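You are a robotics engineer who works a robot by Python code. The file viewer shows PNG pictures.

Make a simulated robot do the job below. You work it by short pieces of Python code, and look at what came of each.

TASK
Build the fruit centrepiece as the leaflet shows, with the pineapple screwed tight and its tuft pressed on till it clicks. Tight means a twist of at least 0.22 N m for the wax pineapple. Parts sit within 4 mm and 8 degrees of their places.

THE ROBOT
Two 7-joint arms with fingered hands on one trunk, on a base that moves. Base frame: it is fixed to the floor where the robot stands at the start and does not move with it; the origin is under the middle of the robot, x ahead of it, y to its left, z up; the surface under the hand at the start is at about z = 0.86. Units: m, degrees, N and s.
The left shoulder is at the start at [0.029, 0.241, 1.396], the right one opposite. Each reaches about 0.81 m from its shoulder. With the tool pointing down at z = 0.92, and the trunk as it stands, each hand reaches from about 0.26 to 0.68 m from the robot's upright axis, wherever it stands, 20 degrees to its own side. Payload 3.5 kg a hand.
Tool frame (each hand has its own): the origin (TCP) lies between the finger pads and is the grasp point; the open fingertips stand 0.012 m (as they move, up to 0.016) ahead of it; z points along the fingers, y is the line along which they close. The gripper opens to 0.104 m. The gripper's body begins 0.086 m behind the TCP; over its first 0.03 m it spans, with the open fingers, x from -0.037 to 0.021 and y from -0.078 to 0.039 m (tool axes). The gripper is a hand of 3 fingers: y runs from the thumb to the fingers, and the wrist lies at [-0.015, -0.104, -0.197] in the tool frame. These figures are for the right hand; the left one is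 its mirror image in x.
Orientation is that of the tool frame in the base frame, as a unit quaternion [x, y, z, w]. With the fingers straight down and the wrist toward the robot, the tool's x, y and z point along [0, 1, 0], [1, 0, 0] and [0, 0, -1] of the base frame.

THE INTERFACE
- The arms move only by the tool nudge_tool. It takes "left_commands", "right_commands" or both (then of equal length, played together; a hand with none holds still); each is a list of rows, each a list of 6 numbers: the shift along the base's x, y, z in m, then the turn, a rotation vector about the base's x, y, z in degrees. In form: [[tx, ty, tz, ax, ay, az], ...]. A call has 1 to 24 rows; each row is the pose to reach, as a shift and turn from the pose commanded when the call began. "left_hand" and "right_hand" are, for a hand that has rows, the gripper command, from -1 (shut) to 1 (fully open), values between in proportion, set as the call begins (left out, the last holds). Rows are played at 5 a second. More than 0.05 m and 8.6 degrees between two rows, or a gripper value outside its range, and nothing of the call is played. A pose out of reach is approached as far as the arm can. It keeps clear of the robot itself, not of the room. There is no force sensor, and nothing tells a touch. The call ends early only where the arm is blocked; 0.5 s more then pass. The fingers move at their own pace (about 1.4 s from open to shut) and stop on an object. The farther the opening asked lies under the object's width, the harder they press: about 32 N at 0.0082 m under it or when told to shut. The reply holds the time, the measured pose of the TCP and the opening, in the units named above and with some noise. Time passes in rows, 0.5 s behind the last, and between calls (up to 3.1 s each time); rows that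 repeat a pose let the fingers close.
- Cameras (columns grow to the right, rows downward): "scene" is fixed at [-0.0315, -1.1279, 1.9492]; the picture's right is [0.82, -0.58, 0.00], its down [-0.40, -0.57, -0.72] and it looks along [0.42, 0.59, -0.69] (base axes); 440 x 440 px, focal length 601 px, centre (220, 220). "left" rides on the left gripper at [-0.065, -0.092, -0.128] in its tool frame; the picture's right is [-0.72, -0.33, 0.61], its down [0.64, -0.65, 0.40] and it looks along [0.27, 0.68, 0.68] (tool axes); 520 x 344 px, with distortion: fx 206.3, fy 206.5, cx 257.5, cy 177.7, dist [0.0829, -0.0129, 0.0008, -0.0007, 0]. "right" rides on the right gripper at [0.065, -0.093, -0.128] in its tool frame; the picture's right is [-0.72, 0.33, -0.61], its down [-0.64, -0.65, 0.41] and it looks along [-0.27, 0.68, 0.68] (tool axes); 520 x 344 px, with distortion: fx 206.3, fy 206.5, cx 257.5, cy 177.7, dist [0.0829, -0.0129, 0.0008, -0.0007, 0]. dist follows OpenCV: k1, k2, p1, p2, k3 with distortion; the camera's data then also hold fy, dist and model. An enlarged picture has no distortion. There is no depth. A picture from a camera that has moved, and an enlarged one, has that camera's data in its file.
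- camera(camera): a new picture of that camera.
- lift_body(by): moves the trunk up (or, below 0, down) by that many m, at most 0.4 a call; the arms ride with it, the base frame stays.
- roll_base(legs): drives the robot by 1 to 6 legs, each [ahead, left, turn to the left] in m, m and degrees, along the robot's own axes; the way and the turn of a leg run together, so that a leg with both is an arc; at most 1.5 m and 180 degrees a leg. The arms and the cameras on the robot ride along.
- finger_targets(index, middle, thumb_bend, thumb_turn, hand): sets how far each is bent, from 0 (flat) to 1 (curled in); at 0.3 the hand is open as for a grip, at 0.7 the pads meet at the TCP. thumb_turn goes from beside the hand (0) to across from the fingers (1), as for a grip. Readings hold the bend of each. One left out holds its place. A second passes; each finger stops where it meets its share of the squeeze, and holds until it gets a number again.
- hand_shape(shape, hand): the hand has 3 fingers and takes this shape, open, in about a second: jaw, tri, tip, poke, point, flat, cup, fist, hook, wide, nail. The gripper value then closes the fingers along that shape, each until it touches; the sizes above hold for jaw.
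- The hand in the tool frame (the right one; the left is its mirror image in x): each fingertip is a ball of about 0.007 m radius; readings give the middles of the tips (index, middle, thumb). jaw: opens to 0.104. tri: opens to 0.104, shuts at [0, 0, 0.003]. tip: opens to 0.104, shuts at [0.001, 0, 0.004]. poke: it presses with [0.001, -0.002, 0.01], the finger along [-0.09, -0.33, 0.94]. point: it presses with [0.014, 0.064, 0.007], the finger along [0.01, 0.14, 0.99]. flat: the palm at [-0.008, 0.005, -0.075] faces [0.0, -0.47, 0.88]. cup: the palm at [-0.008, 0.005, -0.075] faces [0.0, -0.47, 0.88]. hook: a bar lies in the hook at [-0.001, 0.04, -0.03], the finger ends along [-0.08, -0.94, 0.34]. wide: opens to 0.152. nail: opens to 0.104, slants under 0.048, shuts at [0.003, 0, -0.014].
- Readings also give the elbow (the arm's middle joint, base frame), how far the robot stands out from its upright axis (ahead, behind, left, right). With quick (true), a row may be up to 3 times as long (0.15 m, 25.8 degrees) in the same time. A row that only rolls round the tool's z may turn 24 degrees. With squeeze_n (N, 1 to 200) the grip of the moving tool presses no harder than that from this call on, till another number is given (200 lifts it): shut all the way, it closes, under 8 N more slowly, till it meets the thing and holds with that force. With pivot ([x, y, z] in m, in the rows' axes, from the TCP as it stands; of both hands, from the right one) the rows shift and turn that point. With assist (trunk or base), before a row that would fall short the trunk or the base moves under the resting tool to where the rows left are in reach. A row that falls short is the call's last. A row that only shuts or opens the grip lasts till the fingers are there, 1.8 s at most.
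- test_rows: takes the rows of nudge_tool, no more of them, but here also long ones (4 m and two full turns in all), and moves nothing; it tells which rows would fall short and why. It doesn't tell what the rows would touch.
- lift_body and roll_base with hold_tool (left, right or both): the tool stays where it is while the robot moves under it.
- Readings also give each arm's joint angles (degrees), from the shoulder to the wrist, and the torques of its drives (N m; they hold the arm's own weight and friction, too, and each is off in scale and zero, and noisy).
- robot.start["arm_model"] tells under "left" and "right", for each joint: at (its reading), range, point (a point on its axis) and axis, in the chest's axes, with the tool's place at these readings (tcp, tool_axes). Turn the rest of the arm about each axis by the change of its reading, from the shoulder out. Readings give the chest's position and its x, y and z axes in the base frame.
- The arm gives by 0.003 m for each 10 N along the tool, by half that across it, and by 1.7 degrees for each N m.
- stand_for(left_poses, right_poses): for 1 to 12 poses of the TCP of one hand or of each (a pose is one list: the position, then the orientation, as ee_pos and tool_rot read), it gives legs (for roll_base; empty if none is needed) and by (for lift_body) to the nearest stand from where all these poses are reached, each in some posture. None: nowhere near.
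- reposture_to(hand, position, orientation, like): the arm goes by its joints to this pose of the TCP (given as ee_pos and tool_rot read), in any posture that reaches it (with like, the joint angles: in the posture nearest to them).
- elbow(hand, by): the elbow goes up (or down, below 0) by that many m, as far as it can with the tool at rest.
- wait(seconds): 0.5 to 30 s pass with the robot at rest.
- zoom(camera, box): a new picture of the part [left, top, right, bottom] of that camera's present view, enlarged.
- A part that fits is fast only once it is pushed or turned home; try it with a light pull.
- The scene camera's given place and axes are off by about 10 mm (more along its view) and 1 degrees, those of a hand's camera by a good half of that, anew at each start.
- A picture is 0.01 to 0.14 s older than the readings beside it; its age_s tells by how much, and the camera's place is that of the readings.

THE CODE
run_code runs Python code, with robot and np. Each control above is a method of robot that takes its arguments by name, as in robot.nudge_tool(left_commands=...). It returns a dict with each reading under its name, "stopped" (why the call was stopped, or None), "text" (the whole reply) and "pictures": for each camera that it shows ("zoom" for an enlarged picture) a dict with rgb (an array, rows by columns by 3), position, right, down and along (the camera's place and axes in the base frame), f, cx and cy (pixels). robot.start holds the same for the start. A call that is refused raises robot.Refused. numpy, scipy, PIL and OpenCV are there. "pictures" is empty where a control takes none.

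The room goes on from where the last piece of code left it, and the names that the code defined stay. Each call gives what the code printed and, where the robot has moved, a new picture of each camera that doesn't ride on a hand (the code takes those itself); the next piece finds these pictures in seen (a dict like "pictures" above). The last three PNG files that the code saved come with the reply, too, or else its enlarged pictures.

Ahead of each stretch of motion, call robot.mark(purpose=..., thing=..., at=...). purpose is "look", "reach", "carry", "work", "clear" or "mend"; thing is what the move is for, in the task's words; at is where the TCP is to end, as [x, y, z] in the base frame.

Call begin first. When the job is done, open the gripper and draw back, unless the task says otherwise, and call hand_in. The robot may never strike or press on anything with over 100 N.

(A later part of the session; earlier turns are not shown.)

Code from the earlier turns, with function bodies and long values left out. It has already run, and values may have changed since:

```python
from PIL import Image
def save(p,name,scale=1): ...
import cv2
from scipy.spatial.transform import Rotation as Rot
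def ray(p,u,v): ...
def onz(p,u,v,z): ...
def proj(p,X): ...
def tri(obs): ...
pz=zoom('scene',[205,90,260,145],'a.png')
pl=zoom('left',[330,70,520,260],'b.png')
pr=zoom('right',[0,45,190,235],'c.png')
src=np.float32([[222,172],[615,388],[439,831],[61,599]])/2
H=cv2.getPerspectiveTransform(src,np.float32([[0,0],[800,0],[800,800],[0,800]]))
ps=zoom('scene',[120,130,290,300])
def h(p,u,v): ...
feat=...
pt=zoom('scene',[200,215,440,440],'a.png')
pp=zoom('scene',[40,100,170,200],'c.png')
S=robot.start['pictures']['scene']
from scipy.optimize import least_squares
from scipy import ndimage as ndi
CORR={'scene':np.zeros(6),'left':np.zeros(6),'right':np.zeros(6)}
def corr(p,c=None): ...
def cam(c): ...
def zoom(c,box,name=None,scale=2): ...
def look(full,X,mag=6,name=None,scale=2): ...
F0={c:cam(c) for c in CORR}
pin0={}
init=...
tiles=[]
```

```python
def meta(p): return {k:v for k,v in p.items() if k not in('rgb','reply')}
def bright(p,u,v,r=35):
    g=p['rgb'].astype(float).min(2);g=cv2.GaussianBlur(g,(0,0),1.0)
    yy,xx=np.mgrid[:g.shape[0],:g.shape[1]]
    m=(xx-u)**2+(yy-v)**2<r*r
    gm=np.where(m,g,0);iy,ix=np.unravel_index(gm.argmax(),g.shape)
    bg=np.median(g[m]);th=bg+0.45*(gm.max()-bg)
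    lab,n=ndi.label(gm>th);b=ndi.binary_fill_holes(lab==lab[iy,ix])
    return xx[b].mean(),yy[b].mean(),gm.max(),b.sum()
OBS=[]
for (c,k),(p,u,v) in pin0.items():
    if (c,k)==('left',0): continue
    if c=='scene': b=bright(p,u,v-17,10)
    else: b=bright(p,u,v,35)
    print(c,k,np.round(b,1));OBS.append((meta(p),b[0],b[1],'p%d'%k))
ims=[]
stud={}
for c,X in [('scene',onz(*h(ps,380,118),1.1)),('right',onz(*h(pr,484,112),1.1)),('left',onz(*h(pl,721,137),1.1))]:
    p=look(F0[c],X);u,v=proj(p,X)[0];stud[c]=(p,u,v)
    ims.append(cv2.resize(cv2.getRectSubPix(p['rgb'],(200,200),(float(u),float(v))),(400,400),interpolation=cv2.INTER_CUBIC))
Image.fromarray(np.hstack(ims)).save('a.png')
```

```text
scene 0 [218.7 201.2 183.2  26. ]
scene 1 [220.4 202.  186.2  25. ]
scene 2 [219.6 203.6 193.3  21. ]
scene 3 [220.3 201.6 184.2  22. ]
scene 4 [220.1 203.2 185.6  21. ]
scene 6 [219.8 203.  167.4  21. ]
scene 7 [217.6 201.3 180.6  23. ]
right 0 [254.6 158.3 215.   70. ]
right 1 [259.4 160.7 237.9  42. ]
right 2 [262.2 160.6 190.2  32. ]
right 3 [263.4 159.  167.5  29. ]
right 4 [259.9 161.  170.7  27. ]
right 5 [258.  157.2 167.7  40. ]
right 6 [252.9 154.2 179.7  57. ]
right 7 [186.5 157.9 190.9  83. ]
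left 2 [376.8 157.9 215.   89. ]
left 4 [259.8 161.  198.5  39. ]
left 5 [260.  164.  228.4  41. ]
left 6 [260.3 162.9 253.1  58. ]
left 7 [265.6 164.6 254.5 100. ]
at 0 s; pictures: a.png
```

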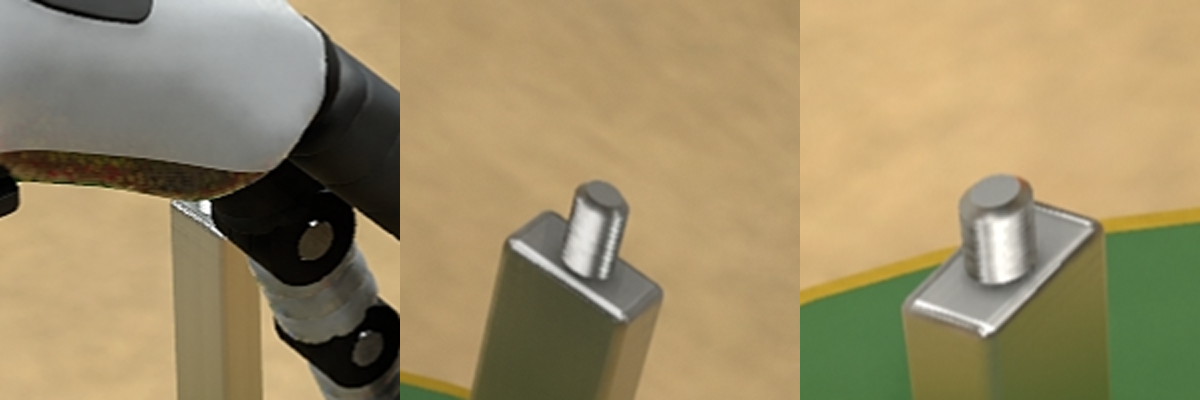

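```python
def tilept(t,x,y,half=100,s=2): 
    p,u,v=t;return (meta(p),u+(x+.5)/s-.5-(half-.5),v+(y+.5)/s-.5-(half-.5))
OBS.append(tilept(stud['right'],200,193)+('stud',));OBS.append(tilept(stud['left'],197,190)+('stud',))
fr_px=dict(A1=(186,340),A2=(316,250),A3=(512,334),A4=(634,577),L1=(288,461),L2=(405,402),L3=(472,650),L4=(712,472),G1=(331,584),G2=(595,416),P1=(498,236),P2=(666,361),O1=(414,187),O2=(522,503),S1=(81,372),S2=(153,441),S3=(415,541),S4=(587,306))
pt['cam']='scene'
def fmask(rgb,kind):
    hsv=cv2.cvtColor(cv2.GaussianBlur(rgb,(0,0),0.7),cv2.COLOR_RGB2HSV_FULL).astype(float)
    H=hsv[...,0]*360/256;Sx=hsv[...,1]/255;V=hsv[...,2]/255
    if kind=='A': m=((H<14)|(H>345))&(Sx>0.62)&(V>0.15)
    if kind=='L': m=(H>42)&(H<65)&(Sx>0.68)&(V>0.25)
    if kind=='G': m=(H>62)&(H<112)&(Sx>0.68)&(V>0.15)
    if kind=='P': m=(H>255)&(H<325)&(Sx>0.4)
    if kind=='O': m=(H>10)&(H<36)&(Sx>0.8)&(V>0.35)
    if kind=='S': m=((H<5)|(H>330))&(Sx>0.55)&(V>0.2)
    return m
def blob(p,kind,u,v,hull=True):
    m=fmask(p['rgb'],kind);m=ndi.binary_opening(ndi.binary_fill_holes(ndi.binary_closing(m,iterations=1)),iterations=2)
    lab,n=ndi.label(m)
    if n==0: return None
    idx=ndi.distance_transform_edt(lab==0,return_distances=False,return_indices=True)
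    v=int(np.clip(v,0,m.shape[0]-1));u=int(np.clip(u,0,m.shape[1]-1))
    b=lab==lab[idx[0][v,u],idx[1][v,u]]
    cs,_=cv2.findContours(b.astype(np.uint8),cv2.RETR_EXTERNAL,cv2.CHAIN_APPROX_NONE);c=max(cs,key=len)
    if hull:
        b=np.zeros(b.shape,np.uint8);cv2.fillConvexPoly(b,cv2.convexHull(c),1)
        cs,_=cv2.findContours(b,cv2.RETR_EXTERNAL,cv2.CHAIN_APPROX_NONE);c=max(cs,key=len);b=b>0
    return b,c[:,0,:].astype(float)
def blobcentre(p,b):
    yy,xx=np.nonzero(b);x=(xx-p['cx'])/p['f'];y=(yy-p['cy'])/p['f'];n=np.sqrt(1+x*x+y*y);w=1/n**3
    d=np.array([(x/n*w).sum(),(y/n*w).sum(),(w/n).sum()]);om=w.sum()/p['f']**2
    return d[0]/d[2]*p['f']+p['cx'],d[1]/d[2]*p['f']+p['cy'],np.sqrt(om/np.pi)
FB={};tiles=[]
for k,(u,v) in fr_px.items():
    X=onz(*h(pt,u,v),0.9);p=look(F0['scene'],X);u,v=proj(p,X)[0]
    b,c=blob(p,k[0],u,v);uc,vc,a=blobcentre(p,b);FB['scene',k]=(p,uc,vc,a,c)
    im=p['rgb'].copy();im[c[:,1].astype(int),c[:,0].astype(int)]=[0,255,255]
    tiles.append(cv2.getRectSubPix(im,(200,200),(uc,vc)));print(k,onz(p,uc,vc,0.9).round(4),round(2*a*np.linalg.norm(X-p['position']),4))
Image.fromarray(np.vstack([np.hstack(tiles[i:i+6]) for i in (0,6,12)])).save('a.png')
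tiles=[]
for c,k,(u,v) in [('right','A1',(410,462)),('right','A2',(443,391)),('right','O1',(462,345)),('right','P1',(496,363)),('right','S1',(362,501)),('right','S2',(412,526)),('right','L3',(560,567)),('right','L2',(500,458)),('left','O1',(992,78))]:
    X=onz(*h(F0[c],u,v),0.9);p=look(F0[c],X,4);u,v=proj(p,X)[0]
    b,cc=blob(p,k[0],u,v);uc,vc,a=blobcentre(p,b);FB[c,k]=(p,uc,vc,a,cc)
    im=p['rgb'].copy();im[cc[:,1].astype(int),cc[:,0].astype(int)]=[0,255,255]
    tiles.append(cv2.getRectSubPix(im,(200,200),(uc,vc)));print(c,k,onz(p,uc,vc,0.9).round(4),round(2*a*np.linalg.norm(X-p['position']),4))
Image.fromarray(np.vstack([np.hstack(tiles[i:i+3]) for i in (0,3,6)])).save('b.png')
```

```text
A1 [ 0.5178 -0.469   0.9   ] 0.0572
A2 [ 0.628  -0.4606  0.9   ] 0.056
A3 [ 0.6834 -0.5817  0.9   ] 0.0564
A4 [ 0.6185 -0.746   0.9   ] 0.0562
L1 [ 0.5109 -0.5749  0.9   ] 0.0527
L2 [ 0.5955 -0.5817  0.9   ] 0.0524
L3 [ 0.5133 -0.7286  0.9   ] 0.0527
L4 [ 0.7068 -0.7221  0.9   ] 0.0524
G1 [ 0.4778 -0.6527  0.9   ] 0.0458
G2 [ 0.6805 -0.6543  0.9   ] 0.0456
P1 [ 0.7337 -0.5134  0.9   ] 0.0414
P2 [ 0.7468 -0.6476  0.9   ] 0.0418
O1 [ 0.7164 -0.4527  0.9   ] 0.0482
O2 [ 0.6018 -0.6745  0.9   ] 0.049
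S1 [ 0.4507 -0.4526  0.9   ] 0.0328
S2 [ 0.4558 -0.518   0.9   ] 0.0323
S3 [ 0.5346 -0.6588  0.9   ] 0.0322
S4 [ 0.7365 -0.591   0.9   ] 0.0327
right A1 [ 0.5051 -0.4728  0.9   ] 0.052
right A2 [ 0.6086 -0.461   0.9   ] 0.0516
right O1 [ 0.6915 -0.4474  0.9   ] 0.0469
right P1 [ 0.7104 -0.5078  0.9   ] 0.0401
right S1 [ 0.4416 -0.4501  0.9   ] 0.0291
right S2 [ 0.4485 -0.5111  0.9   ] 0.0289
right L3 [ 0.5107 -0.7199  0.9   ] 0.0514
right L2 [ 0.5828 -0.5777  0.9   ] 0.0507
left O1 [ 0.7023 -0.4614  0.9   ] 0.0489
at 0 s; pictures: a.png, b.png
```

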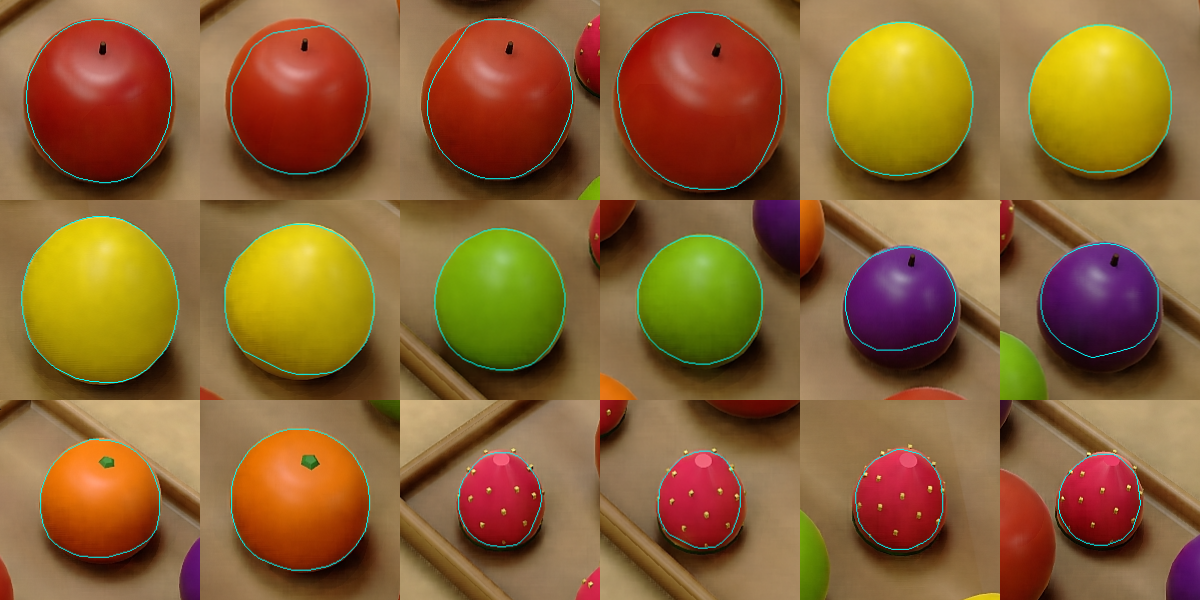

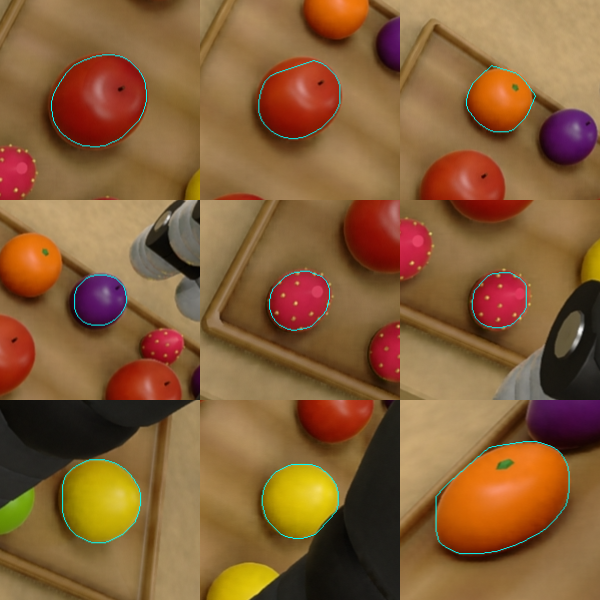

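```python
def samp(img,P):
    return np.stack([ndi.map_coordinates(img[...,i],[P[...,1],P[...,0]],order=1,mode='nearest') for i in range(img.shape[2])],-1)
def prep(p,s=0.8):
    return cv2.GaussianBlur(np.sqrt(p['rgb'].astype(np.float32)/255),(0,0),s)
def edges(img,P,N,rng,step=0.25):
    t=np.arange(-rng,rng+1e-6,step);Q=P[:,None,:]+N[:,None,:]*t[None,:,None]
    c=samp(img,Q);k=int(1/step);g=np.linalg.norm(c[:,2*k:]-c[:,:-2*k],axis=2);tt=t[k:-k]
    i=g.argmax(1);return P+N*tt[i][:,None],g.max(1),tt[i]
def ellpts(e,n=120):
    th=np.linspace(0,2*np.pi,n,endpoint=False);R=np.array([[np.cos(e[4]),-np.sin(e[4])],[np.sin(e[4]),np.cos(e[4])]])
    P=np.c_[e[2]*np.cos(th),e[3]*np.sin(th)]@R.T+e[:2];N=np.c_[np.cos(th)/e[2],np.sin(th)/e[3]]@R.T
    return P,N/np.linalg.norm(N,axis=1)[:,None]
def ellres(e,Q):
    R=np.array([[np.cos(e[4]),-np.sin(e[4])],[np.sin(e[4]),np.cos(e[4])]]);q=(Q-e[:2])@R
    r=np.sqrt((q[:,0]/e[2])**2+(q[:,1]/e[3])**2);return (r-1)/r*np.linalg.norm(q,axis=1)
def edgefit(p,c,rngs=(12,6,4)):
    (x,y),(a,b),an=cv2.fitEllipse(c.astype(np.float32));e=np.array([x,y,a/2+1,b/2+1,np.radians(an)]);img=prep(p)
    for r in rngs:
        P,N=ellpts(e);Q,g,_=edges(img,P,N,r)
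        e=least_squares(ellres,e,args=(Q,),loss='cauchy',f_scale=0.8).x
    b=np.zeros(p['rgb'].shape[:2],np.uint8);P,_=ellpts(e,200);cv2.fillConvexPoly(b,np.round(P*16).astype(np.int32),1,shift=4)
    return e,b>0,Q
tiles=[];FE={}
for (c,k),(p,uc,vc,a,cc) in FB.items():
    e,b,Q=edgefit(p,cc);uc,vc,a=blobcentre(p,b);FE[c,k]=(p,uc,vc,a,e,Q)
    im=p['rgb'].copy();P,_=ellpts(e,400);P=np.clip(np.round(P).astype(int),0,[im.shape[1]-1,im.shape[0]-1]);im[P[:,1],P[:,0]]=[0,255,255]
    tiles.append(cv2.getRectSubPix(im,(200,200),(uc,vc)))
tiles+=[tiles[0]*0]*3
Image.fromarray(np.vstack([np.hstack(tiles[i:i+6]) for i in range(0,30,6)])).save('a.png')
```

```text
at 0 s; pictures: a.png
```

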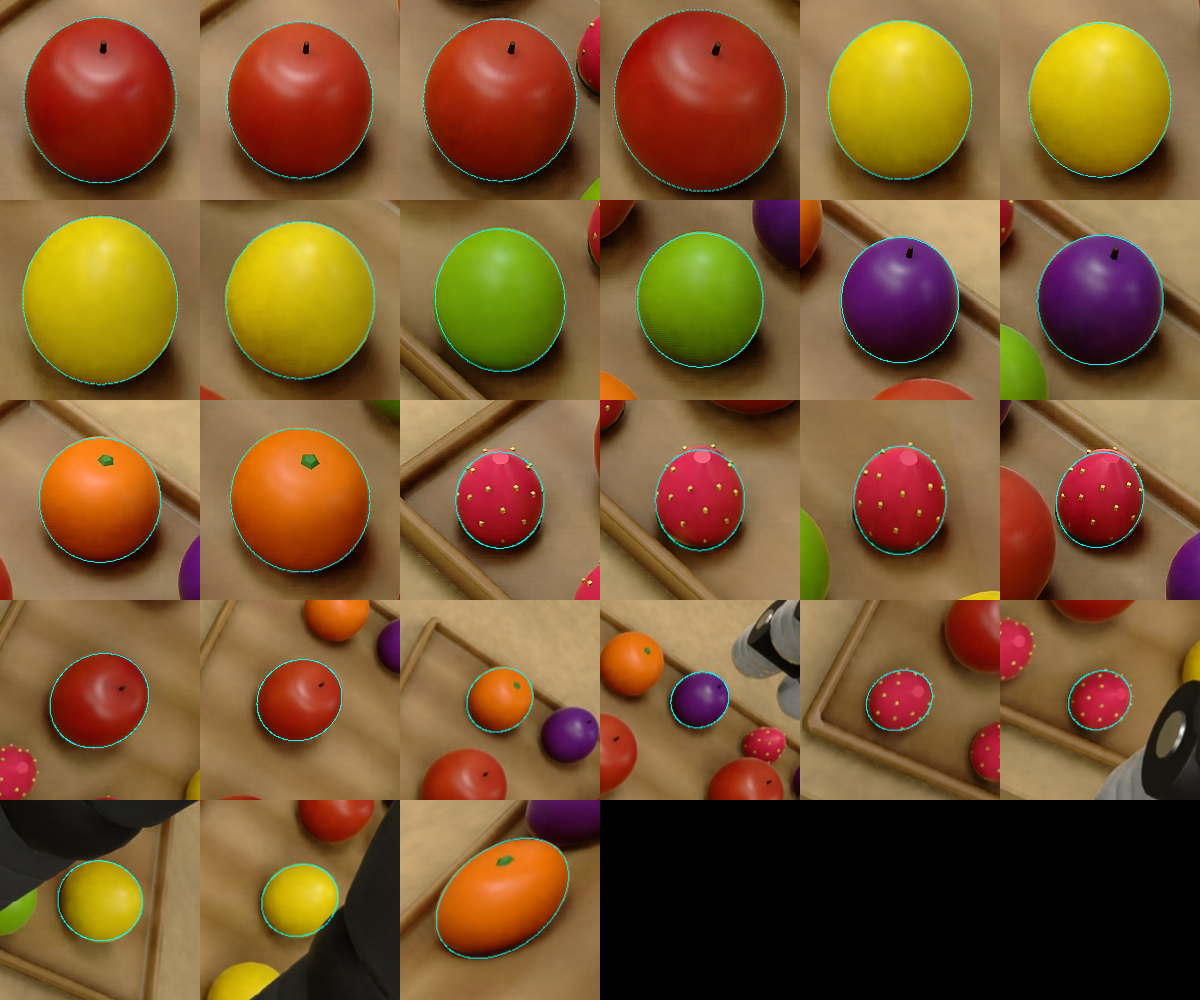

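```python
for (c,k),(p,uc,vc,a,e,Q) in FE.items(): OBS.append((meta(p),uc,vc,k))
PAR=dict(cx=0.53,cy=-0.21,yaw=np.radians(7),r1=0.095,zp1=0.96,zstud=1.1)
for k in fr_px:
    X=onz(*FE['scene',k][:3],0.9);PAR[k+'x']=X[0];PAR[k+'y']=X[1];PAR['z'+k[0]]=0.9
def point(P,k):
    if k[0]=='p' and len(k)==2:
        a=P['yaw']+np.pi+int(k[1])*np.pi/4;return np.array([P['cx']+P['r1']*np.cos(a),P['cy']+P['r1']*np.sin(a),P['zp1']])
    if k=='stud': return np.array([P['cx'],P['cy'],P['zstud']])
    if k in fr_px: return np.array([P[k+'x'],P[k+'y'],P['z'+k[0]]])
    return np.array([P[k+'x'],P[k+'y'],P[k+'z']])
EXTRA=[]
def shot(p): return (p['cam'],)+tuple(np.round(p['position'],4))
def solve(verbose=True,sig_t=0.0004,sig_r=0.0015):
    keys=list(PAR);shots=sorted({shot(o[0]) for o in OBS if o[0]['cam']!='scene'});cams=list(CORR)
    x0=np.r_[[PAR[k] for k in keys],np.concatenate([CORR[c] for c in cams]),np.zeros(6*len(shots))];n=len(keys)
    pre=[]
    for o in OBS:
        p=o[0];R=np.c_[p['right'],p['down'],p['along']];U,_,Vt=np.linalg.svd(R);R=U@Vt
        d=R.T@ray(corr(p,np.zeros(6)),o[1],o[2])[1];pre.append((R,np.array(p['position']),d,cams.index(p['cam']),shots.index(shot(p)) if p['cam']!='scene' else -1))
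    Rs=np.array([a[0] for a in pre]);Ts=np.array([a[1] for a in pre]);Ds=np.array([a[2] for a in pre]);ci=np.array([a[3] for a in pre]);si=np.array([a[4] for a in pre])
    sg=np.array([(0.0003 if o[0]['cam']=='scene' else 0.0008)*(4 if o[3][0]=='S' and o[3] in fr_px else 2 if o[3] in fr_px else 1)*(o[4] if len(o)>4 else 1) for o in OBS])
    ks=sorted({o[3] for o in OBS});ki=np.array([ks.index(o[3]) for o in OBS])
    def err(x):
        P=dict(zip(keys,x[:n]));C=x[n:n+18].reshape(3,6);Sh=np.vstack([x[n+18:].reshape(-1,6),np.zeros(6)])
        c=C[ci]+Sh[si];X=np.array([point(P,k) for k in ks])[ki]
        Y=np.einsum('nji,nj->ni',Rs,X-Ts)-c[:,:3];Y=Rot.from_rotvec(c[:,3:]).inv().apply(Y);L=np.linalg.norm(Y,axis=1)
        return Y/L[:,None]-Ds,L,P,C,Sh
    def f(x):
        E,L,P,C,Sh=err(x)
        pr_=np.r_[C[0]/[.006,.006,.012,.012,.012,.012],(C[1:]/[.004,.004,.005,.007,.007,.007]).ravel(),(Sh[:-1]/([sig_t]*3+[sig_r]*3)).ravel(),(x[:n]-x0[:n])/1.0]
        return np.r_[(E/sg[:,None]).ravel(),pr_,[g(P) for g in EXTRA]]
    s=least_squares(f,x0,loss='soft_l1',f_scale=2,x_scale=0.01)
    E,L,P,C,Sh=err(s.x);PAR.update(P)
    for i,c in enumerate(cams): CORR[c]=C[i].copy()
    sd=np.sqrt(np.diag(np.linalg.inv(s.jac.T@s.jac)))
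    if verbose:
        print('cost',s.cost,'n',len(OBS))
        for i,c in enumerate(cams): print(c,(C[i,:3]*1000).round(1),np.degrees(C[i,3:]).round(2),'sd',(sd[n+6*i:n+6*i+3]*1000).round(1))
        print({k:(round(float(PAR[k]),4),round(float(sd[i]),4)) for i,k in enumerate(keys) if k[:2] not in fr_px})
        e=np.linalg.norm(E,axis=1)*L*1000
        print('worst mm',[(OBS[i][0]['cam'],OBS[i][3],round(float(e[i]),1)) for i in np.argsort(-e)[:6]],'median',np.median(e).round(2))
    return dict(zip(shots,Sh))
solve()
for k in fr_px: print(k,point(PAR,k).round(4),round(2*FE['scene',k][3]*np.linalg.norm(point(PAR,k)-S['position']),4), (2*FE['scene',k][4][2:4]/FE['scene',k][0]['f']*((point(PAR,k)-S['position'])@S['along'])).round(4))
```

```text
cost 12.54054284839329 n 49
scene [ 3.4  6.1 24.7] [-0.59 -0.42 -0.87] sd [ 5.2  5.1 14.2]
left [-1.2  4.4  6.1] [-0.32  0.11  0.21] sd [3.4 3.9 4.7]
right [ 8.   0.3 -8.5] [-0.4  -0.2   0.79] sd [4.  3.1 4.3]
{'cx': (0.5392, 0.0048), 'cy': (-0.2045, 0.0037), 'yaw': (0.1381, 0.0048), 'r1': (0.1009, 0.0013), 'zp1': (0.9325, 0.0071), 'zstud': (1.0959, 0.0055), 'zA': (0.8934, 0.0075), 'zL': (0.8927, 0.0075), 'zG': (0.8895, 0.6956), 'zP': (0.8876, 0.0078), 'zO': (0.8868, 0.0078), 'zS': (0.8813, 0.0078)}
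worst mm [('right', 'O1', 0.8), ('scene', 'O1', 0.5), ('scene', 'S1', 0.4), ('right', 'S1', 0.3), ('right', 'S2', 0.3), ('scene', 'p3', 0.2)] median 0.1
A1 [ 0.5047 -0.4783  0.8934] 0.0587 [0.0561 0.0611]
A2 [ 0.613  -0.4667  0.8934] 0.0587 [0.0566 0.0608]
A3 [ 0.6687 -0.5848  0.8934] 0.0587 [0.0575 0.0609]
A4 [ 0.6093 -0.7467  0.8934] 0.0584 [0.058  0.0615]
L1 [ 0.5006 -0.5812  0.8927] 0.0529 [0.0505 0.0558]
L2 [ 0.5832 -0.5872  0.8927] 0.053 [0.051  0.0555]
L3 [ 0.5065 -0.7307  0.8927] 0.0527 [0.0514 0.056 ]
L4 [ 0.6956 -0.7217  0.8927] 0.0532 [0.0528 0.056 ]
G1 [ 0.4719 -0.6561  0.8895] 0.0461 [0.0442 0.0487]
G2 [ 0.6701 -0.655   0.8895] 0.0467 [0.0458 0.0489]
P1 [ 0.7189 -0.5182  0.8876] 0.0469 [0.0456 0.0486]
P2 [ 0.735  -0.648   0.8876] 0.0464 [0.0463 0.0479]
O1 [ 0.7023 -0.4562  0.8868] 0.0495 [0.0489 0.0501]
O2 [ 0.5955 -0.6741  0.8868] 0.0495 [0.0491 0.0511]
S1 [ 0.4441 -0.4565  0.8813] 0.0346 [0.0328 0.0359]
S2 [ 0.4501 -0.5211  0.8813] 0.0345 [0.0323 0.0366]
S3 [ 0.5312 -0.6577  0.8813] 0.0348 [0.0322 0.038 ]
S4 [ 0.7292 -0.5882  0.8813] 0.0348 [0.033  0.0371]
at 0 s; pictures: none, as the robot has not moved
```

```python
C0=np.array([PAR['cx'],PAR['cy']])
ps['cam']='scene';pl['cam']='left';pr['cam']='right';pp['cam']='scene';pz['cam']='scene'
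def hh(p,u,v): return (corr(p),u/2-.25,v/2-.25)
def zat(p,u,v,xy):
    o,d=ray(p,u,v);t=((np.array(xy)-o[:2])@d[:2])/(d[:2]@d[:2]);X=o+t*d;return X[2],np.linalg.norm(X[:2]-xy)
# pin base centre (scene)
p,u,v=pin0['scene',1];print('plate z',zat(corr(p),u,v+(114-80)/2,point(PAR,'p1')[:2]))
print('hub top',zat(*hh(pr,438,280),C0),zat(*hh(pl,739,303),C0),zat(*hh(ps,392,305),C0))
for nm,t,pts in [('right',stud['right'],[(106,243),(152,211),(262,289),(224,322)]),('left',stud['left'],[(104,305),(187,336),(303,224),(236,201)])]:
    for z in [1.084,1.086,1.088]:
        Q=np.array([onz(corr(t[0]),*tilept(t,*q)[1:],z) for q in pts]);print(nm,z,(Q[:,:2]-C0).round(4).tolist())
zpl=0.914
for q in [(114,420),(675,420),(395,610),(395,230)]: print('rim',np.linalg.norm(onz(*hh(ps,*q),zpl)[:2]-C0))
print('hub r',np.linalg.norm(onz(*hh(ps,329,305),0.975)-onz(*hh(ps,456,305),0.975))/2)
print('tab',onz(*hh(ps,155,550),0.92))
for n,q in dict(pl2top=(577,411),pl3top=(187,219)).items(): print(n,[onz(*hh(pp,*q),z).round(3) for z in (0.91,0.92,0.93)])
for n,q in dict(pl2=(586,517),pl3=(202,297)).items(): print(n,[onz(*hh(pp,*q),z).round(3) for z in (0.868,)])
Sc=corr(F0['scene'])
for n,(u,v) in dict(t1=(303,232),t2=(203,302),t3=(339,427),tuft=(264,172),pine=(135,100),e1=(8,121),e2=(305,440),e3=(440,205),lf1=(234,146),lf2=(142,90)).items(): print(n,onz(Sc,u,v,0.86).round(3))
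def Rz(a): return Rot.from_euler('z',a,degrees=True)
R0=Rot.from_matrix(np.array([[0,1,0],[1,0,0],[0,0,-1.]]))
def Q(psi): return (Rz(psi)*R0).as_quat().tolist()
poses=[list(point(PAR,k))+Q(0) for k in ['A1','A4','L4','P2','O1','S1','L3']]+[list(point(PAR,'p4'))+Q(60),list(point(PAR,'p6'))+Q(0),list(point(PAR,'p5'))+Q(10),[*C0,1.15]+Q(0)]
print(robot.stand_for(right_poses=[[float(x) for x in p] for p in poses])['text'])
```

```text
plate z (np.float64(0.9128918798063408), np.float64(0.0001699693859776988))
hub top (np.float64(0.9782286384440539), np.float64(0.0015178364180047468)) (np.float64(0.9769228696980066), np.float64(0.0017349573977508204)) (np.float64(0.9781579697998685), np.float64(0.00024243379476010545))
right 1.084 [[-0.006, 0.006], [0.0031, 0.0072], [0.005, -0.007], [-0.0035, -0.0085]]
right 1.086 [[-0.0077, 0.0049], [0.0013, 0.0061], [0.0032, -0.008], [-0.0053, -0.0095]]
right 1.088 [[-0.0095, 0.0038], [-0.0005, 0.005], [0.0014, -0.009], [-0.007, -0.0105]]
left 1.084 [[0.0031, 0.008], [-0.0056, 0.0069], [-0.0035, -0.0077], [0.0033, -0.0069]]
left 1.086 [[0.002, 0.0089], [-0.0067, 0.0078], [-0.0046, -0.0067], [0.0022, -0.0059]]
left 1.088 [[0.0008, 0.0099], [-0.0078, 0.0088], [-0.0057, -0.0057], [0.001, -0.0049]]
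rim 0.1323500525318809
rim 0.13291077706414708
rim 0.13144673069656126
rim 0.1292779020196406
hub r 0.02926505841809063
tab [ 0.39595478 -0.22882674  0.92      ]
pl2top [array([0.515, 0.121, 0.91 ]), array([0.51 , 0.108, 0.92 ]), array([0.505, 0.096, 0.93 ])]
pl3top [array([0.439, 0.334, 0.91 ]), array([0.435, 0.32 , 0.92 ]), array([0.43 , 0.305, 0.93 ])]
pl2 [array([0.507, 0.106, 0.868])]
pl3 [array([0.439, 0.336, 0.868])]
t1 [ 0.743 -0.376  0.86 ]
t2 [ 0.418 -0.419  0.86 ]
t3 [ 0.469 -0.809  0.86 ]
tuft [ 0.803 -0.137  0.86 ]
pine [0.679 0.374 0.86 ]
e1 [0.304 0.488 0.86 ]
e2 [ 0.4   -0.792  0.86 ]
e3 [ 1.104 -0.5    0.86 ]
lf1 [0.802 0.004 0.86 ]
lf2 [0.725 0.413 0.86 ]
legs: [[0.225, -0.3, 0.0], [0.0, 0.0, 30.0]]
by: 0.0
at 0 s; pictures: scene
```

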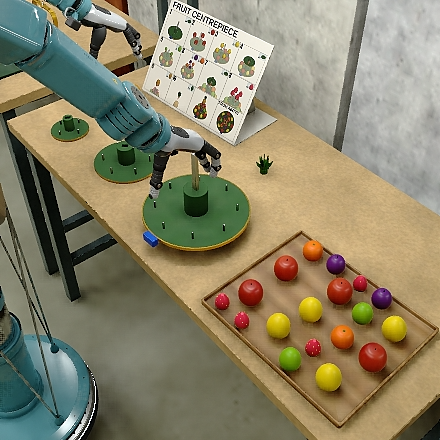

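```python
ph=zoom('scene',[95,75,235,215]);phc=corr(ph)
T=np.array(robot.start['right_ee_pos']);Rt=Rot.from_quat(robot.start['right_tool_rot'])
ys=np.arange(-0.2,0.1,0.0004);zs=np.arange(-0.28,0.03,0.0004);Y,Z=np.meshgrid(ys,zs)
X=T+Rt.apply(np.c_[np.zeros(Y.size),Y.ravel(),Z.ravel()]);uv=proj(phc,X).astype(np.float32)
im=cv2.remap(ph['rgb'],uv[:,0].reshape(Y.shape),uv[:,1].reshape(Y.shape),cv2.INTER_CUBIC)
for y in np.arange(-0.2,0.1,0.02): cv2.line(im,(int((y+.2)/.0004),0),(int((y+.2)/.0004),im.shape[0]),(255,255,0) if abs(y)<1e-6 else (255,255,255),1)
for z in np.arange(-0.28,0.03,0.02): cv2.line(im,(0,int((z+.28)/.0004)),(im.shape[1],int((z+.28)/.0004)),(255,255,0) if abs(z)<1e-6 else (255,255,255),1)
Image.fromarray(im).save('a.png')
ph2=zoom('scene',[50,0,150,75]);im=cv2.resize(ph2['rgb'],None,fx=2,fy=2,interpolation=cv2.INTER_CUBIC)
T=np.array(robot.start['left_ee_pos']);Rt=Rot.from_quat(robot.start['left_tool_rot'])
for q in robot.start['left_fingertips']+[[-0.065,-0.092,-0.128],[0.015,-0.104,-0.197]]:
    u,v=proj(corr(ph2),T+Rt.apply(q))[0];cv2.circle(im,(int(2*u),int(2*v)),5,(255,0,0),1)
Image.fromarray(im).save('b.png')
AM=robot.start['arm_model']
def fk(hand,q):
    m=AM[hand];R=np.eye(3);t=np.zeros(3);pts=[];axs=[]
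    for i in range(7):
        a=R@np.array(m['axis'][i]);a/=np.linalg.norm(a);p=R@np.array(m['point'][i])+t;pts.append(p);axs.append(a)
        Ri=Rot.from_rotvec(a*np.radians(q[i]-m['at'][i])).as_matrix();R=Ri@R;t=Ri@(t-p)+p
    return R@np.array(m['tcp'])+t,R@np.array(m['tool_axes']).T,np.array(pts),np.array(axs)
for hd in AM:
    p,R,pts,ax=fk(hd,AM[hd]['at']);print(np.linalg.norm(pts[3]-pts[1]),np.linalg.norm(pts[5]-pts[3]),R.T@(pts[5]-p),R.T@ax[6])
```

```text
0.3030103298569209 0.2798651460971873 [ 0.01510242 -0.10446024 -0.19730001] [ 4.60391372e-05 -6.01865541e-01 -7.98619434e-01]
0.30295328022650625 0.2798161003230515 [-0.01515045 -0.10439529 -0.19730878] [-5.63108624e-05  6.01896788e-01  7.98625061e-01]
at 0 s; pictures: a.png, b.png
```

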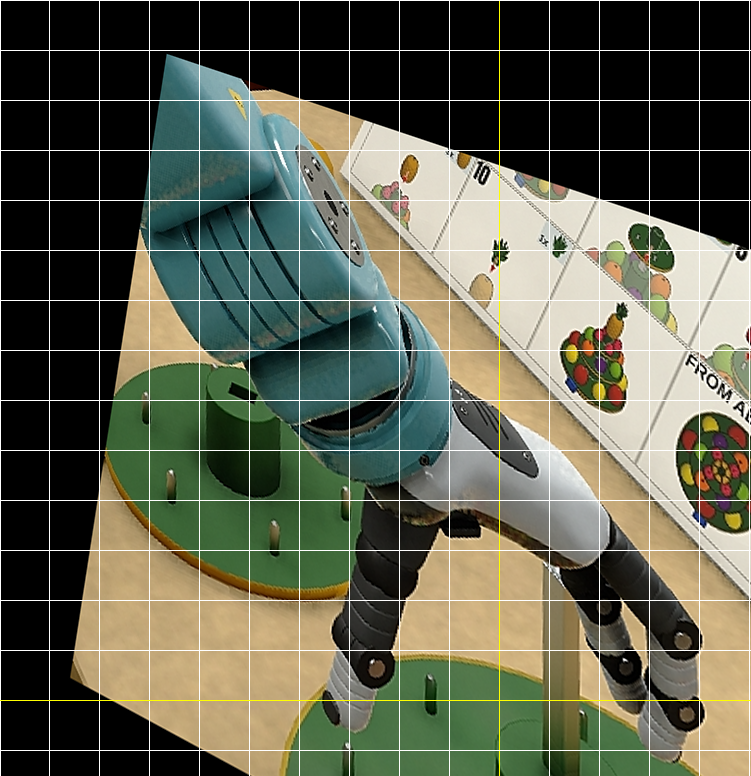

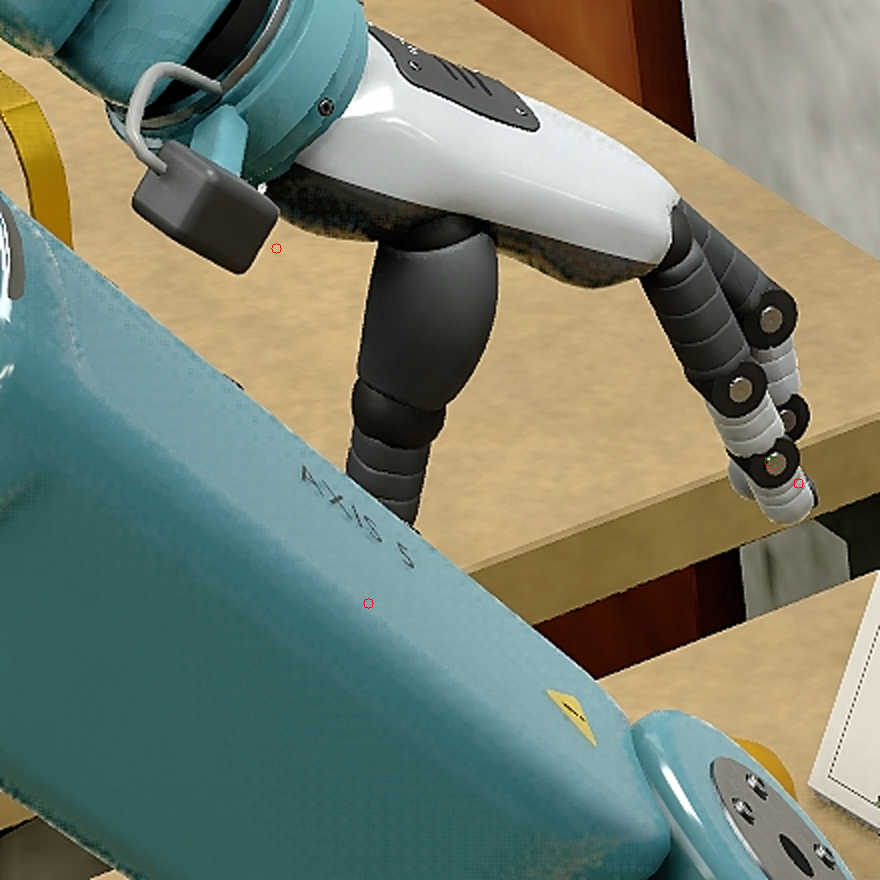

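```python
def seg(a,b,ra,rb,n):
    t=np.linspace(0,1,n)[:,None];return np.c_[np.array(a)*(1-t)+np.array(b)*t,ra*(1-t)+rb*t]
def handsph(w,hand='right'):
    s=w/2+0.007;d=0.059-s;L=[]
    th=[(0,-0.036,-0.075),(0,-0.047+d*.35,-0.05),(0,-0.058+d*.7,-0.022),(0,-s,0.004)];r=[0.017,0.013,0.011,0.008]
    for i in range(3): L.append(seg(th[i],th[i+1],r[i],r[i+1],5))
    for x0,x1 in [(0.014,0.006),(-0.018,-0.011)]:
        f=[(x0,0.03,-0.072),((x0+x1)/2,0.062-d*.45,-0.037+d*.2),(x1,0.065-d*.8,-0.012),(x1,s,0.005)];r=[0.011,0.01,0.009,0.008]
        for i in range(3): L.append(seg(f[i],f[i+1],r[i],r[i+1],5))
    for x in (0.004,-0.018): L.append(seg((x,0.02,-0.085),(x*.6-.006,-0.05,-0.118),0.017,0.025,5))
    L.append(seg((-0.015,-0.06,-0.138),(-0.015,-0.104,-0.197),0.036,0.048,4))
    L.append(seg((0.069,-0.104,-0.139),(0.02,-0.085,-0.155),0.022,0.018,4))
    A=np.vstack(L)
    if hand=='left': A[:,0]*=-1
    return A
def Rt_(psi,tilt=0): return Rz(psi)*R0*Rot.from_euler('x',tilt,degrees=True)
def d_cyl(P,c,r,z0,z1):
    a=np.linalg.norm(P[:,:2]-np.array(c)[:2],axis=1)-r;b=np.maximum(z0-P[:,2],P[:,2]-z1)
    return np.minimum(np.maximum(a,b),0)+np.hypot(np.maximum(a,0),np.maximum(b,0))
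RAD=dict(A=0.0285,L=0.0255,G=0.022,P=0.0228,O=0.0245,S=0.016)
def clear(T,R,w,cyls,sphs,hand='right',up=0.06):
    A=handsph(w,hand);P0=T+R.apply(A[:,:3]);m=1
    for dz in np.linspace(0,up,5):
        P=P0+[0,0,dz]
        for c in cyls: m=min(m,(d_cyl(P,*c)-A[:,3]).min())
        for c,r in sphs: m=min(m,(np.linalg.norm(P-c,axis=1)-r-A[:,3]).min())
    return m
cyl1=[(C0,0.0095,0.9,1.086),(C0,0.004,0.9,1.097),(C0,0.0295,0.9,0.978)]
def seat1(i,k): X=point(PAR,'p%d'%i);X[2]=0.913+0.028;return X
psis=np.arange(-90,181,15)
print('psi   ',' '.join('%4d'%a for a in psis))
for i in range(8):
    k='A' if i%2==0 else 'L';sp=[] if k=='A' else [(seat1(j,'A'),RAD['A']) for j in (0,2,4,6)]
    print(i,k,'  ',' '.join('%4d'%(1000*clear(seat1(i,k)+[0,0,0.004],Rt_(a),2*RAD[k]+0.012,cyl1,sp)) for a in psis))
left=list(fr_px)
for k in ['A1','A2','A3','A4','L1','L2','L3','L4','G1','G2','P1','P2','O1','O2','S1','S2','S3','S4']:
    left.remove(k)
    print(k,'   ',' '.join('%4d'%(1000*clear(point(PAR,k)+[0,0,0.004],Rt_(a),2*RAD[k[0]]+0.018,[],[(point(PAR,j),RAD[j[0]]) for j in left])) for a in psis))
```

```text
psi     -90  -75  -60  -45  -30  -15    0   15   30   45   60   75   90  105  120  135  150  165  180
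0 A      62   55   44   31   18    9    6    6    6   13   26   39   51   52   36   19    1  -13  -17
1 L     -10    3    0    2   -3   -4   -5    0    8    7    7    7    3   -3   -4   -5    0    0    2
2 A     -17   -8  -20  -10   11   37   62   55   44   31   18    9    6    6    6   13   26   39   51
3 L       2    1  -13  -17   -8  -20  -10    3    0    2   -3   -4   -5    0    8    7    7    7    3
4 A      51   52   36   19    1  -13  -17   -8  -20  -10   11   37   62   55   44   31   18    9    6
5 L       3   -3   -4   -5    0    0    2    1  -13  -17   -8  -20  -10    3    0    2   -3   -4   -5
6 A       6    6    6   13   26   39   51   52   36   19    1  -13  -17   -8  -20  -10   11   37   62
7 L      -5    0    8    7    7    7    3   -3   -4   -5    0    0    2    1  -13  -17   -8  -20  -10
A1       18   17   19    9    1    0    5   11    4    4   10   20   23   24   13    3   -1    0   -1
A2       37   41   40   33   21   12    9    8   10   18   29   41   46   48   47   39   28   19   13
A3       -5   -7   -2    8    1   -4   -3   -5    1    4    4    0   -3    0    8   16    7   -1   -3
A4        0   -2    3   12   23   15    6    5    4    9   11    1   -4   -3   -4    2   12   18   14
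L1        4   11   15   14    6    1    1    1    8   15    9    8   13   16   12   12   12    7    6
L2        9    8    9   16   27   31   38   37   29   24   23   19   14   14   19   27   37   42   42
L3       17   11   10   15   23   33   33   26   24   16   11   12   10    5    5    5   12   23   34
L4        5    0    0    7   17   27   37   26   15    8    7    6    0   -3   -4   -2    6   16   28
G1       40   31   21   11    3   -2   -1   -3    0    8   18   29   38   37   27   17    8    1   -1
G2       33   34   24   14    3   -4   -7   -8   -6    1   10   21   31   39   30   19   10    1   -3
P1       -4   -8   -4    3   13   23   33   37   27   17    7   -3  -10  -10  -12   -7    2   12   23
P2       -1    0    6   15   25   35   44   36   26   16    7   -1   -3   -3   -2    4   14   24   35
O1       62   61   61   66   75   86   97  108  103   92   82   74   69   68   71   77   87   97  108
O2       44   34   24   14    5    2    5   13   23   33   43   49   39   28   18    8    1    0    0
S1        1    1    2    9   17   26   35   43   34   26   17   10    6    7   12   20   28   37   45
S2       91   87   88   86   88   94  104  116  126  128  119  109  102   97   95   97  101  109  118
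S3      157  180  173  161  150  142  137  137  136  136  141  150  161  174  180  170  161  153  148
S4     1000 1000 1000 1000 1000 1000 1000 1000 1000 1000 1000 1000 1000 1000 1000 1000 1000 1000 1000
at 0 s; pictures: none, as the robot has not moved
```

```python
def wrapd(a): return (a+180)%360-180
def ik(hand,T,R,chest,q0,it=40,post=None):
    cp,cR=chest;Tt=cR.T@(np.array(T)-cp);Rt=cR.T@R.as_matrix();rg=np.array(AM[hand]['range']);q=np.array(q0,float);mid=rg.mean(1);hw=(rg[:,1]-rg[:,0])/2
    for i in range(it):
        p,Rm,pts,ax=fk(hand,q);e=np.r_[Tt-p,0.3*Rot.from_matrix(Rt@Rm.T).as_rotvec()]
        J=np.vstack([np.cross(ax,p-pts).T,0.3*ax.T]);Ji=J.T@np.linalg.inv(J@J.T+1e-4*np.eye(6))
        u=(q-mid)/hw;dq=Ji@e+(np.eye(7)-Ji@J)@(-0.3*u**5)*(i<it-6)
        dq*=min(1,0.4/max(1e-9,np.abs(dq).max()));q=np.clip(q+np.degrees(dq),rg[:,0],rg[:,1])
    return q,np.linalg.norm(e),np.minimum(q-rg[:,0],rg[:,1]-q).min(),cp+cR@pts[3]
def chest(x,y,hd,dz): 
    R=Rz(hd).as_matrix();return np.array([x,y,1.3976+dz])+R@[0.0106,0,0],R@np.array(robot.start['chest axes']).T
jobsR=[(k,point(PAR,k),a) for k,a in [('A1',15),('A3',-45),('A4',-30),('L3',0),('L4',0),('G2',-55),('P2',0),('P1',0),('O1',0),('S1',15)]]+[('p%d'%i,seat1(i,''),a) for i,a in [(0,0),(2,0),(4,70),(6,15),(1,45),(3,122),(5,5),(5,50),(7,-35)]]+[('top',[*C0,1.2],0),('top',[*C0,1.2],90)]
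jobsL=[('pl2',[0.507,0.106,0.91],10),('pl3',[0.439,0.336,0.9],10),('pine',[0.68,0.37,0.9],30),('tuft',[0.803,-0.137,0.88],-15),('top',[*C0,1.22],-40),('top',[*C0,1.02],-40),('top',[*C0,1.15],-90),('top',[*C0,1.15],20)]
for b in [(0.14,-0.22,4,-0.1),(0.14,-0.22,4,-0.18),(0.14,-0.28,4,-0.14),(0.17,-0.25,4,-0.14)]:
    print(b)
    for hd,jobs,q0 in [('right',jobsR,[20,60,-20,90,0,0,0]),('left',jobsL,[20,60,-20,90,0,0,0])]:
        out=[]
        for k,X,a in jobs:
            best=min([ik(hd,X,Rt_(a),chest(*b),qq,30) for qq in (q0,AM[hd]['at'])],key=lambda r:r[1]*1e4-r[2])
            out.append('%s@%d:%s'%(k,a,'%d'%best[2] if best[1]<0.002 else 'X%d'%(best[1]*1000)))
        print('  ',hd,' '.join(out))
```

```text
(0.14, -0.22, 4, -0.1)
   right A1@15:16 A3@-45:31 A4@-30:56 L3@0:43 L4@0:57 G2@-55:30 P2@0:57 P1@0:55 O1@0:49 S1@15:8 p0@0:16 p2@0:20 p4@70:41 p6@15:17 p1@45:12 p3@122:34 p5@5:17 p5@50:31 p7@-35:X13 top@0:17 top@90:38
   left pl2@10:19 pl3@10:42 pine@30:38 tuft@-15:X31 top@-40:30 top@-40:28 top@-90:44 top@20:25
(0.14, -0.22, 4, -0.18)
   right A1@15:5 A3@-45:21 A4@-30:43 L3@0:34 L4@0:65 G2@-55:26 P2@0:60 P1@0:46 O1@0:38 S1@15:X38 p0@0:4 p2@0:3 p4@70:44 p6@15:9 p1@45:4 p3@122:34 p5@5:13 p5@50:33 p7@-35:X72 top@0:21 top@90:33
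   left pl2@10:10 pl3@10:33 pine@30:52 tuft@-15:16 top@-40:37 top@-40:25 top@-90:37 top@20:24
(0.14, -0.28, 4, -0.14)
   right A1@15:9 A3@-45:24 A4@-30:38 L3@0:27 L4@0:65 G2@-55:25 P2@0:59 P1@0:45 O1@0:39 S1@15:1 p0@0:6 p2@0:11 p4@70:32 p6@15:9 p1@45:13 p3@122:33 p5@5:10 p5@50:22 p7@-35:X87 top@0:17 top@90:37
   left pl2@10:19 pl3@10:48 pine@30:X4 tuft@-15:9 top@-40:29 top@-40:21 top@-90:39 top@20:25
(0.17, -0.25, 4, -0.14)
   right A1@15:4 A3@-45:24 A4@-30:40 L3@0:28 L4@0:63 G2@-55:27 P2@0:61 P1@0:45 O1@0:38 S1@15:X27 p0@0:7 p2@0:10 p4@70:40 p6@15:11 p1@45:5 p3@122:40 p5@5:13 p5@50:28 p7@-35:X65 top@0:18 top@90:37
   left pl2@10:11 pl3@10:40 pine@30:49 tuft@-15:31 top@-40:25 top@-40:17 top@-90:37 top@20:25
at 0 s; pictures: none, as the robot has not moved
```

```python
jobsR=[j for j in jobsR if j[0]!='p7']+[('p7',seat1(7,''),a) for a in (-30,-15)]+[('p3',seat1(3,''),135),('p5',seat1(5,''),-5)]
for b in [(0.10,-0.2,4,-0.1),(0.10,-0.2,4,-0.05),(0.11,-0.17,0,-0.08),(0.09,-0.22,12,-0.08)]:
    print(b)
    for hd,jobs,q0 in [('right',jobsR,[20,60,-20,90,0,0,0]),('left',jobsL,[20,60,-20,90,0,0,0])]:
        out=[]
        for k,X,a in jobs:
            best=min([ik(hd,X,Rt_(a),chest(*b),qq,30) for qq in (q0,AM[hd]['at'])],key=lambda r:r[1]*1e4-r[2])
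            out.append('%s@%d:%s'%(k,a,'%d'%best[2] if best[1]<0.002 else 'X%d'%(best[1]*1000)))
            if b==(0.10,-0.2,4,-0.1) and hd=='right': print('     ',k,a,best[0].round(),best[3].round(2))
        print('  ',hd,' '.join(out))
print('psi   ',' '.join('%4d'%a for a in psis))
for i in (3,5):
  for tl in (-10,-20):
    sp=[(seat1(j,'A'),RAD['A']) for j in (0,2,4,6)]
    print(i,tl,' ',' '.join('%4d'%(1000*clear(seat1(i,k)+[0,0,0.004],Rt_(a,tl),2*RAD['L']+0.01,cyl1,sp)) for a in psis))
print(Rt_(0,-20).apply([-0.015,-0.104,-0.197]))
```

```text
(0.1, -0.2, 4, -0.1)
      A1 15 [ -3.  55. -20. 120.  31. -55.  30.] [ 0.18 -0.68  1.12]
      A3 -45 [ 28.  10.   9.  77. -17. -75.  37.] [ 0.31 -0.48  1.05]
      A4 -30 [ 15.  43.   5.  74.  27. -60.  23.] [ 0.24 -0.64  1.09]
      L3 0 [-17.  88. -21.  90.  74. -14.  17.] [ 0.19 -0.74  1.27]
      L4 0 [ 52.  46. -44.  31.  80. -41. -28.] [ 0.35 -0.63  1.17]
      G2 -55 [ 34.  10.  20.  67. -25. -71.  38.] [ 0.33 -0.49  1.06]
      P2 0 [ 55.  38. -44.  31.  67. -40. -15.] [ 0.37 -0.59  1.16]
      P1 0 [ 40.  34. -33.  64.  34. -53.  17.] [ 0.34 -0.58  1.11]
      O1 0 [ 36.  28. -29.  73.  24. -60.  24.] [ 0.33 -0.55  1.08]
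      S1 15 [ -4.  66. -35. 129.  15. -52.  53.] [ 0.18 -0.7   1.16]
      p0 0 [  0.  -4. -41. 125. -29. -97.  33.] [ 0.16 -0.4   1.  ]
      p2 0 [ 18.  14. -31. 115.  -1. -92.  37.] [ 0.26 -0.49  1.02]
      p4 70 [ 62.  17. -69.  66.  76. -55. -27.] [ 0.41 -0.48  1.16]
      p6 15 [ 34.  -2. -57.  95.  -1. -89.  48.] [ 0.32 -0.39  1.05]
      p1 45 [ 28.  42. -51. 125.  35. -69.  22.] [ 0.28 -0.61  1.09]
      p3 122 [  79.   11. -105.   35.  -44.   77.   75.] [ 0.44 -0.45  1.23]
      p5 5 [ 43.  -3. -55.  80.   2. -85.  54.] [ 0.35 -0.38  1.08]
      p5 50 [ 53.  10. -63.  79.  41. -62.  13.] [ 0.39 -0.45  1.12]
      top 0 [106.  21. -86. 111.  69. -96.  92.] [ 0.43 -0.5   1.37]
      top 90 [ 87.  28. -65.  94. 101. -79. -20.] [ 0.43 -0.54  1.29]
      p7 -30 [  11.  -20.  -48.   97.  -46. -108.   66.] [ 0.2  -0.31  1.03]
      p7 -15 [  10.  -15.  -49.  104.  -38. -103.   54.] [ 0.2  -0.33  1.02]
      p3 135 [  76.   -5. -101.    5.  -50.   94.   55.] [ 0.44 -0.4   1.22]
      p5 -5 [ 43.  -7. -54.  77.  -3. -89.  62.] [ 0.35 -0.36  1.09]
   right A1@15:24 A3@-45:33 A4@-30:55 L3@0:48 L4@0:29 G2@-55:33 P2@0:29 P1@0:56 O1@0:50 S1@15:14 p0@0:18 p2@0:23 p4@70:40 p6@15:20 p1@45:18 p3@122:32 p5@5:19 p5@50:32 top@0:18 top@90:36 p7@-30:2 p7@-15:7 p3@135:X7 p5@-5:16
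   left pl2@10:26 pl3@10:43 pine@30:X2 tuft@-15:X69 top@-40:42 top@-40:39 top@-90:40 top@20:25
(0.1, -0.2, 4, -0.05)
   right A1@15:32 A3@-45:31 A4@-30:60 L3@0:61 L4@0:X23 G2@-55:32 P2@0:X21 P1@0:51 O1@0:46 S1@15:23 p0@0:23 p2@0:32 p4@70:37 p6@15:20 p1@45:25 p3@122:X3 p5@5:18 p5@50:30 top@0:9 top@90:39 p7@-30:6 p7@-15:11 p3@135:X24 p5@-5:15
   left pl2@10:33 pl3@10:51 pine@30:X23 tuft@-15:X96 top@-40:39 top@-40:43 top@-90:40 top@20:24
(0.11, -0.17, 0, -0.08)
   right A1@15:30 A3@-45:34 A4@-30:60 L3@0:64 L4@0:X35 G2@-55:34 P2@0:X29 P1@0:52 O1@0:49 S1@15:20 p0@0:18 p2@0:28 p4@70:39 p6@15:22 p1@45:21 p3@122:21 p5@5:20 p5@50:33 top@0:19 top@90:36 p7@-30:5 p7@-15:11 p3@135:X16 p5@-5:17
   left pl2@10:23 pl3@10:37 pine@30:43 tuft@-15:X69 top@-40:38 top@-40:38 top@-90:42 top@20:23
(0.09, -0.22, 12, -0.08)
   right A1@15:22 A3@-45:32 A4@-30:65 L3@0:50 L4@0:42 G2@-55:32 P2@0:42 P1@0:59 O1@0:52 S1@15:14 p0@0:20 p2@0:25 p4@70:47 p6@15:22 p1@45:17 p3@122:41 p5@5:21 p5@50:37 top@0:10 top@90:38 p7@-30:4 p7@-15:9 p3@135:26 p5@-5:18
   left pl2@10:39 pl3@10:57 pine@30:X68 tuft@-15:X110 top@-40:35 top@-40:36 top@-90:30 top@20:20
psi     -90  -75  -60  -45  -30  -15    0   15   30   45   60   75   90  105  120  135  150  165  180
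3 -10      0    1  -23  -42  -21   -6    8    0   -3    0    2    2    0    3   10   15   15   14    7
3 -20     -4    4  -18  -41  -17    7    4   -4   -8   -4    4    5    4    5   11   20   20   16    9
5 -10      7    2    2    0    0   -3    0    1  -23  -42  -21   -6    8    0   -3    0    2    2    0
5 -20      9    5    5    4   -4   -8   -4    4  -18  -41  -17    7    4   -4   -8   -4    4    5    4
[-0.165106   -0.015       0.14954935]
at 0 s; pictures: none, as the robot has not moved
```

```python
ST={}
def upd(r):
    ST.update({k:v for k,v in r.items() if k not in('pictures','text')});return r
def show(hand='right'):
    print({k:ST.get(k) for k in ['t','stopped',hand+'_ee_pos',hand+'_tool_rot',hand+'_grip_width',hand+'_elbow',hand+'_joint angles']})
robot.mark(purpose='reach',thing='apples in the tray',at=[0.54,-0.57,1.14])
r=upd(robot.roll_base(legs=[[0.085,-0.2165,8]]));print(r['text'])
F1={c:cam(c) for c in CORR}
save(F1['left'],'left.png',2);save(F1['right'],'right.png',2)
```

```text
t: 2.3
left_ee_pos: [0.5616, -0.1486, 1.2465]
left_tool_rot: [0.655, 0.755, 0.0, 0.0]
left_grip_width: 0.1036
left_shape: jaw
left_bend: [0.3, 0.3, 0.3, 0.97]
left_fingertips: [[-0.0064, 0.058, 0.0026], [0.011, 0.0591, 0.0047], [-0.0004, -0.0593, 0.0018]]
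left_joint angles: [93.4, 14.3, -83.1, 102.8, 56.4, -94.7, 85.0]
left_joint torques: [14.99, -0.37, 7.32, -0.54, -0.57, 0.16, 0.27]
left_elbow: [0.3828, 0.1185, 1.4109]
right_ee_pos: [0.5392, -0.5655, 1.2273]
right_tool_rot: [0.655, 0.756, 0.001, 0.001]
right_grip_width: 0.1036
right_shape: jaw
right_bend: [0.3, 0.3, 0.3, 0.97]
right_fingertips: [[0.0058, 0.058, 0.0037], [-0.0108, 0.0594, 0.0045], [0.0002, -0.0594, 0.0022]]
right_joint angles: [-8.3, 146.7, -25.9, 125.4, 65.2, -1.2, 73.6]
right_joint torques: [9.43, 6.45, 3.22, -3.04, -0.03, 0.13, 0.05]
right_elbow: [0.2506, -0.6078, 1.6336]
trunk travel left (down, up): [-0.491, 0.264]
robot x, y, heading: [0.1007, -0.2088, 8.2]
stands out: [0.543, 0.24, 0.341, 0.493]
chest position: [0.1069, -0.2077, 1.3969]
chest axes: [[0.9899, 0.1397, -0.0251], [-0.1398, 0.9902, -0.0006], [0.0247, 0.0041, 0.9997]]
at 2 s; pictures: scene, left.png, right.png
```

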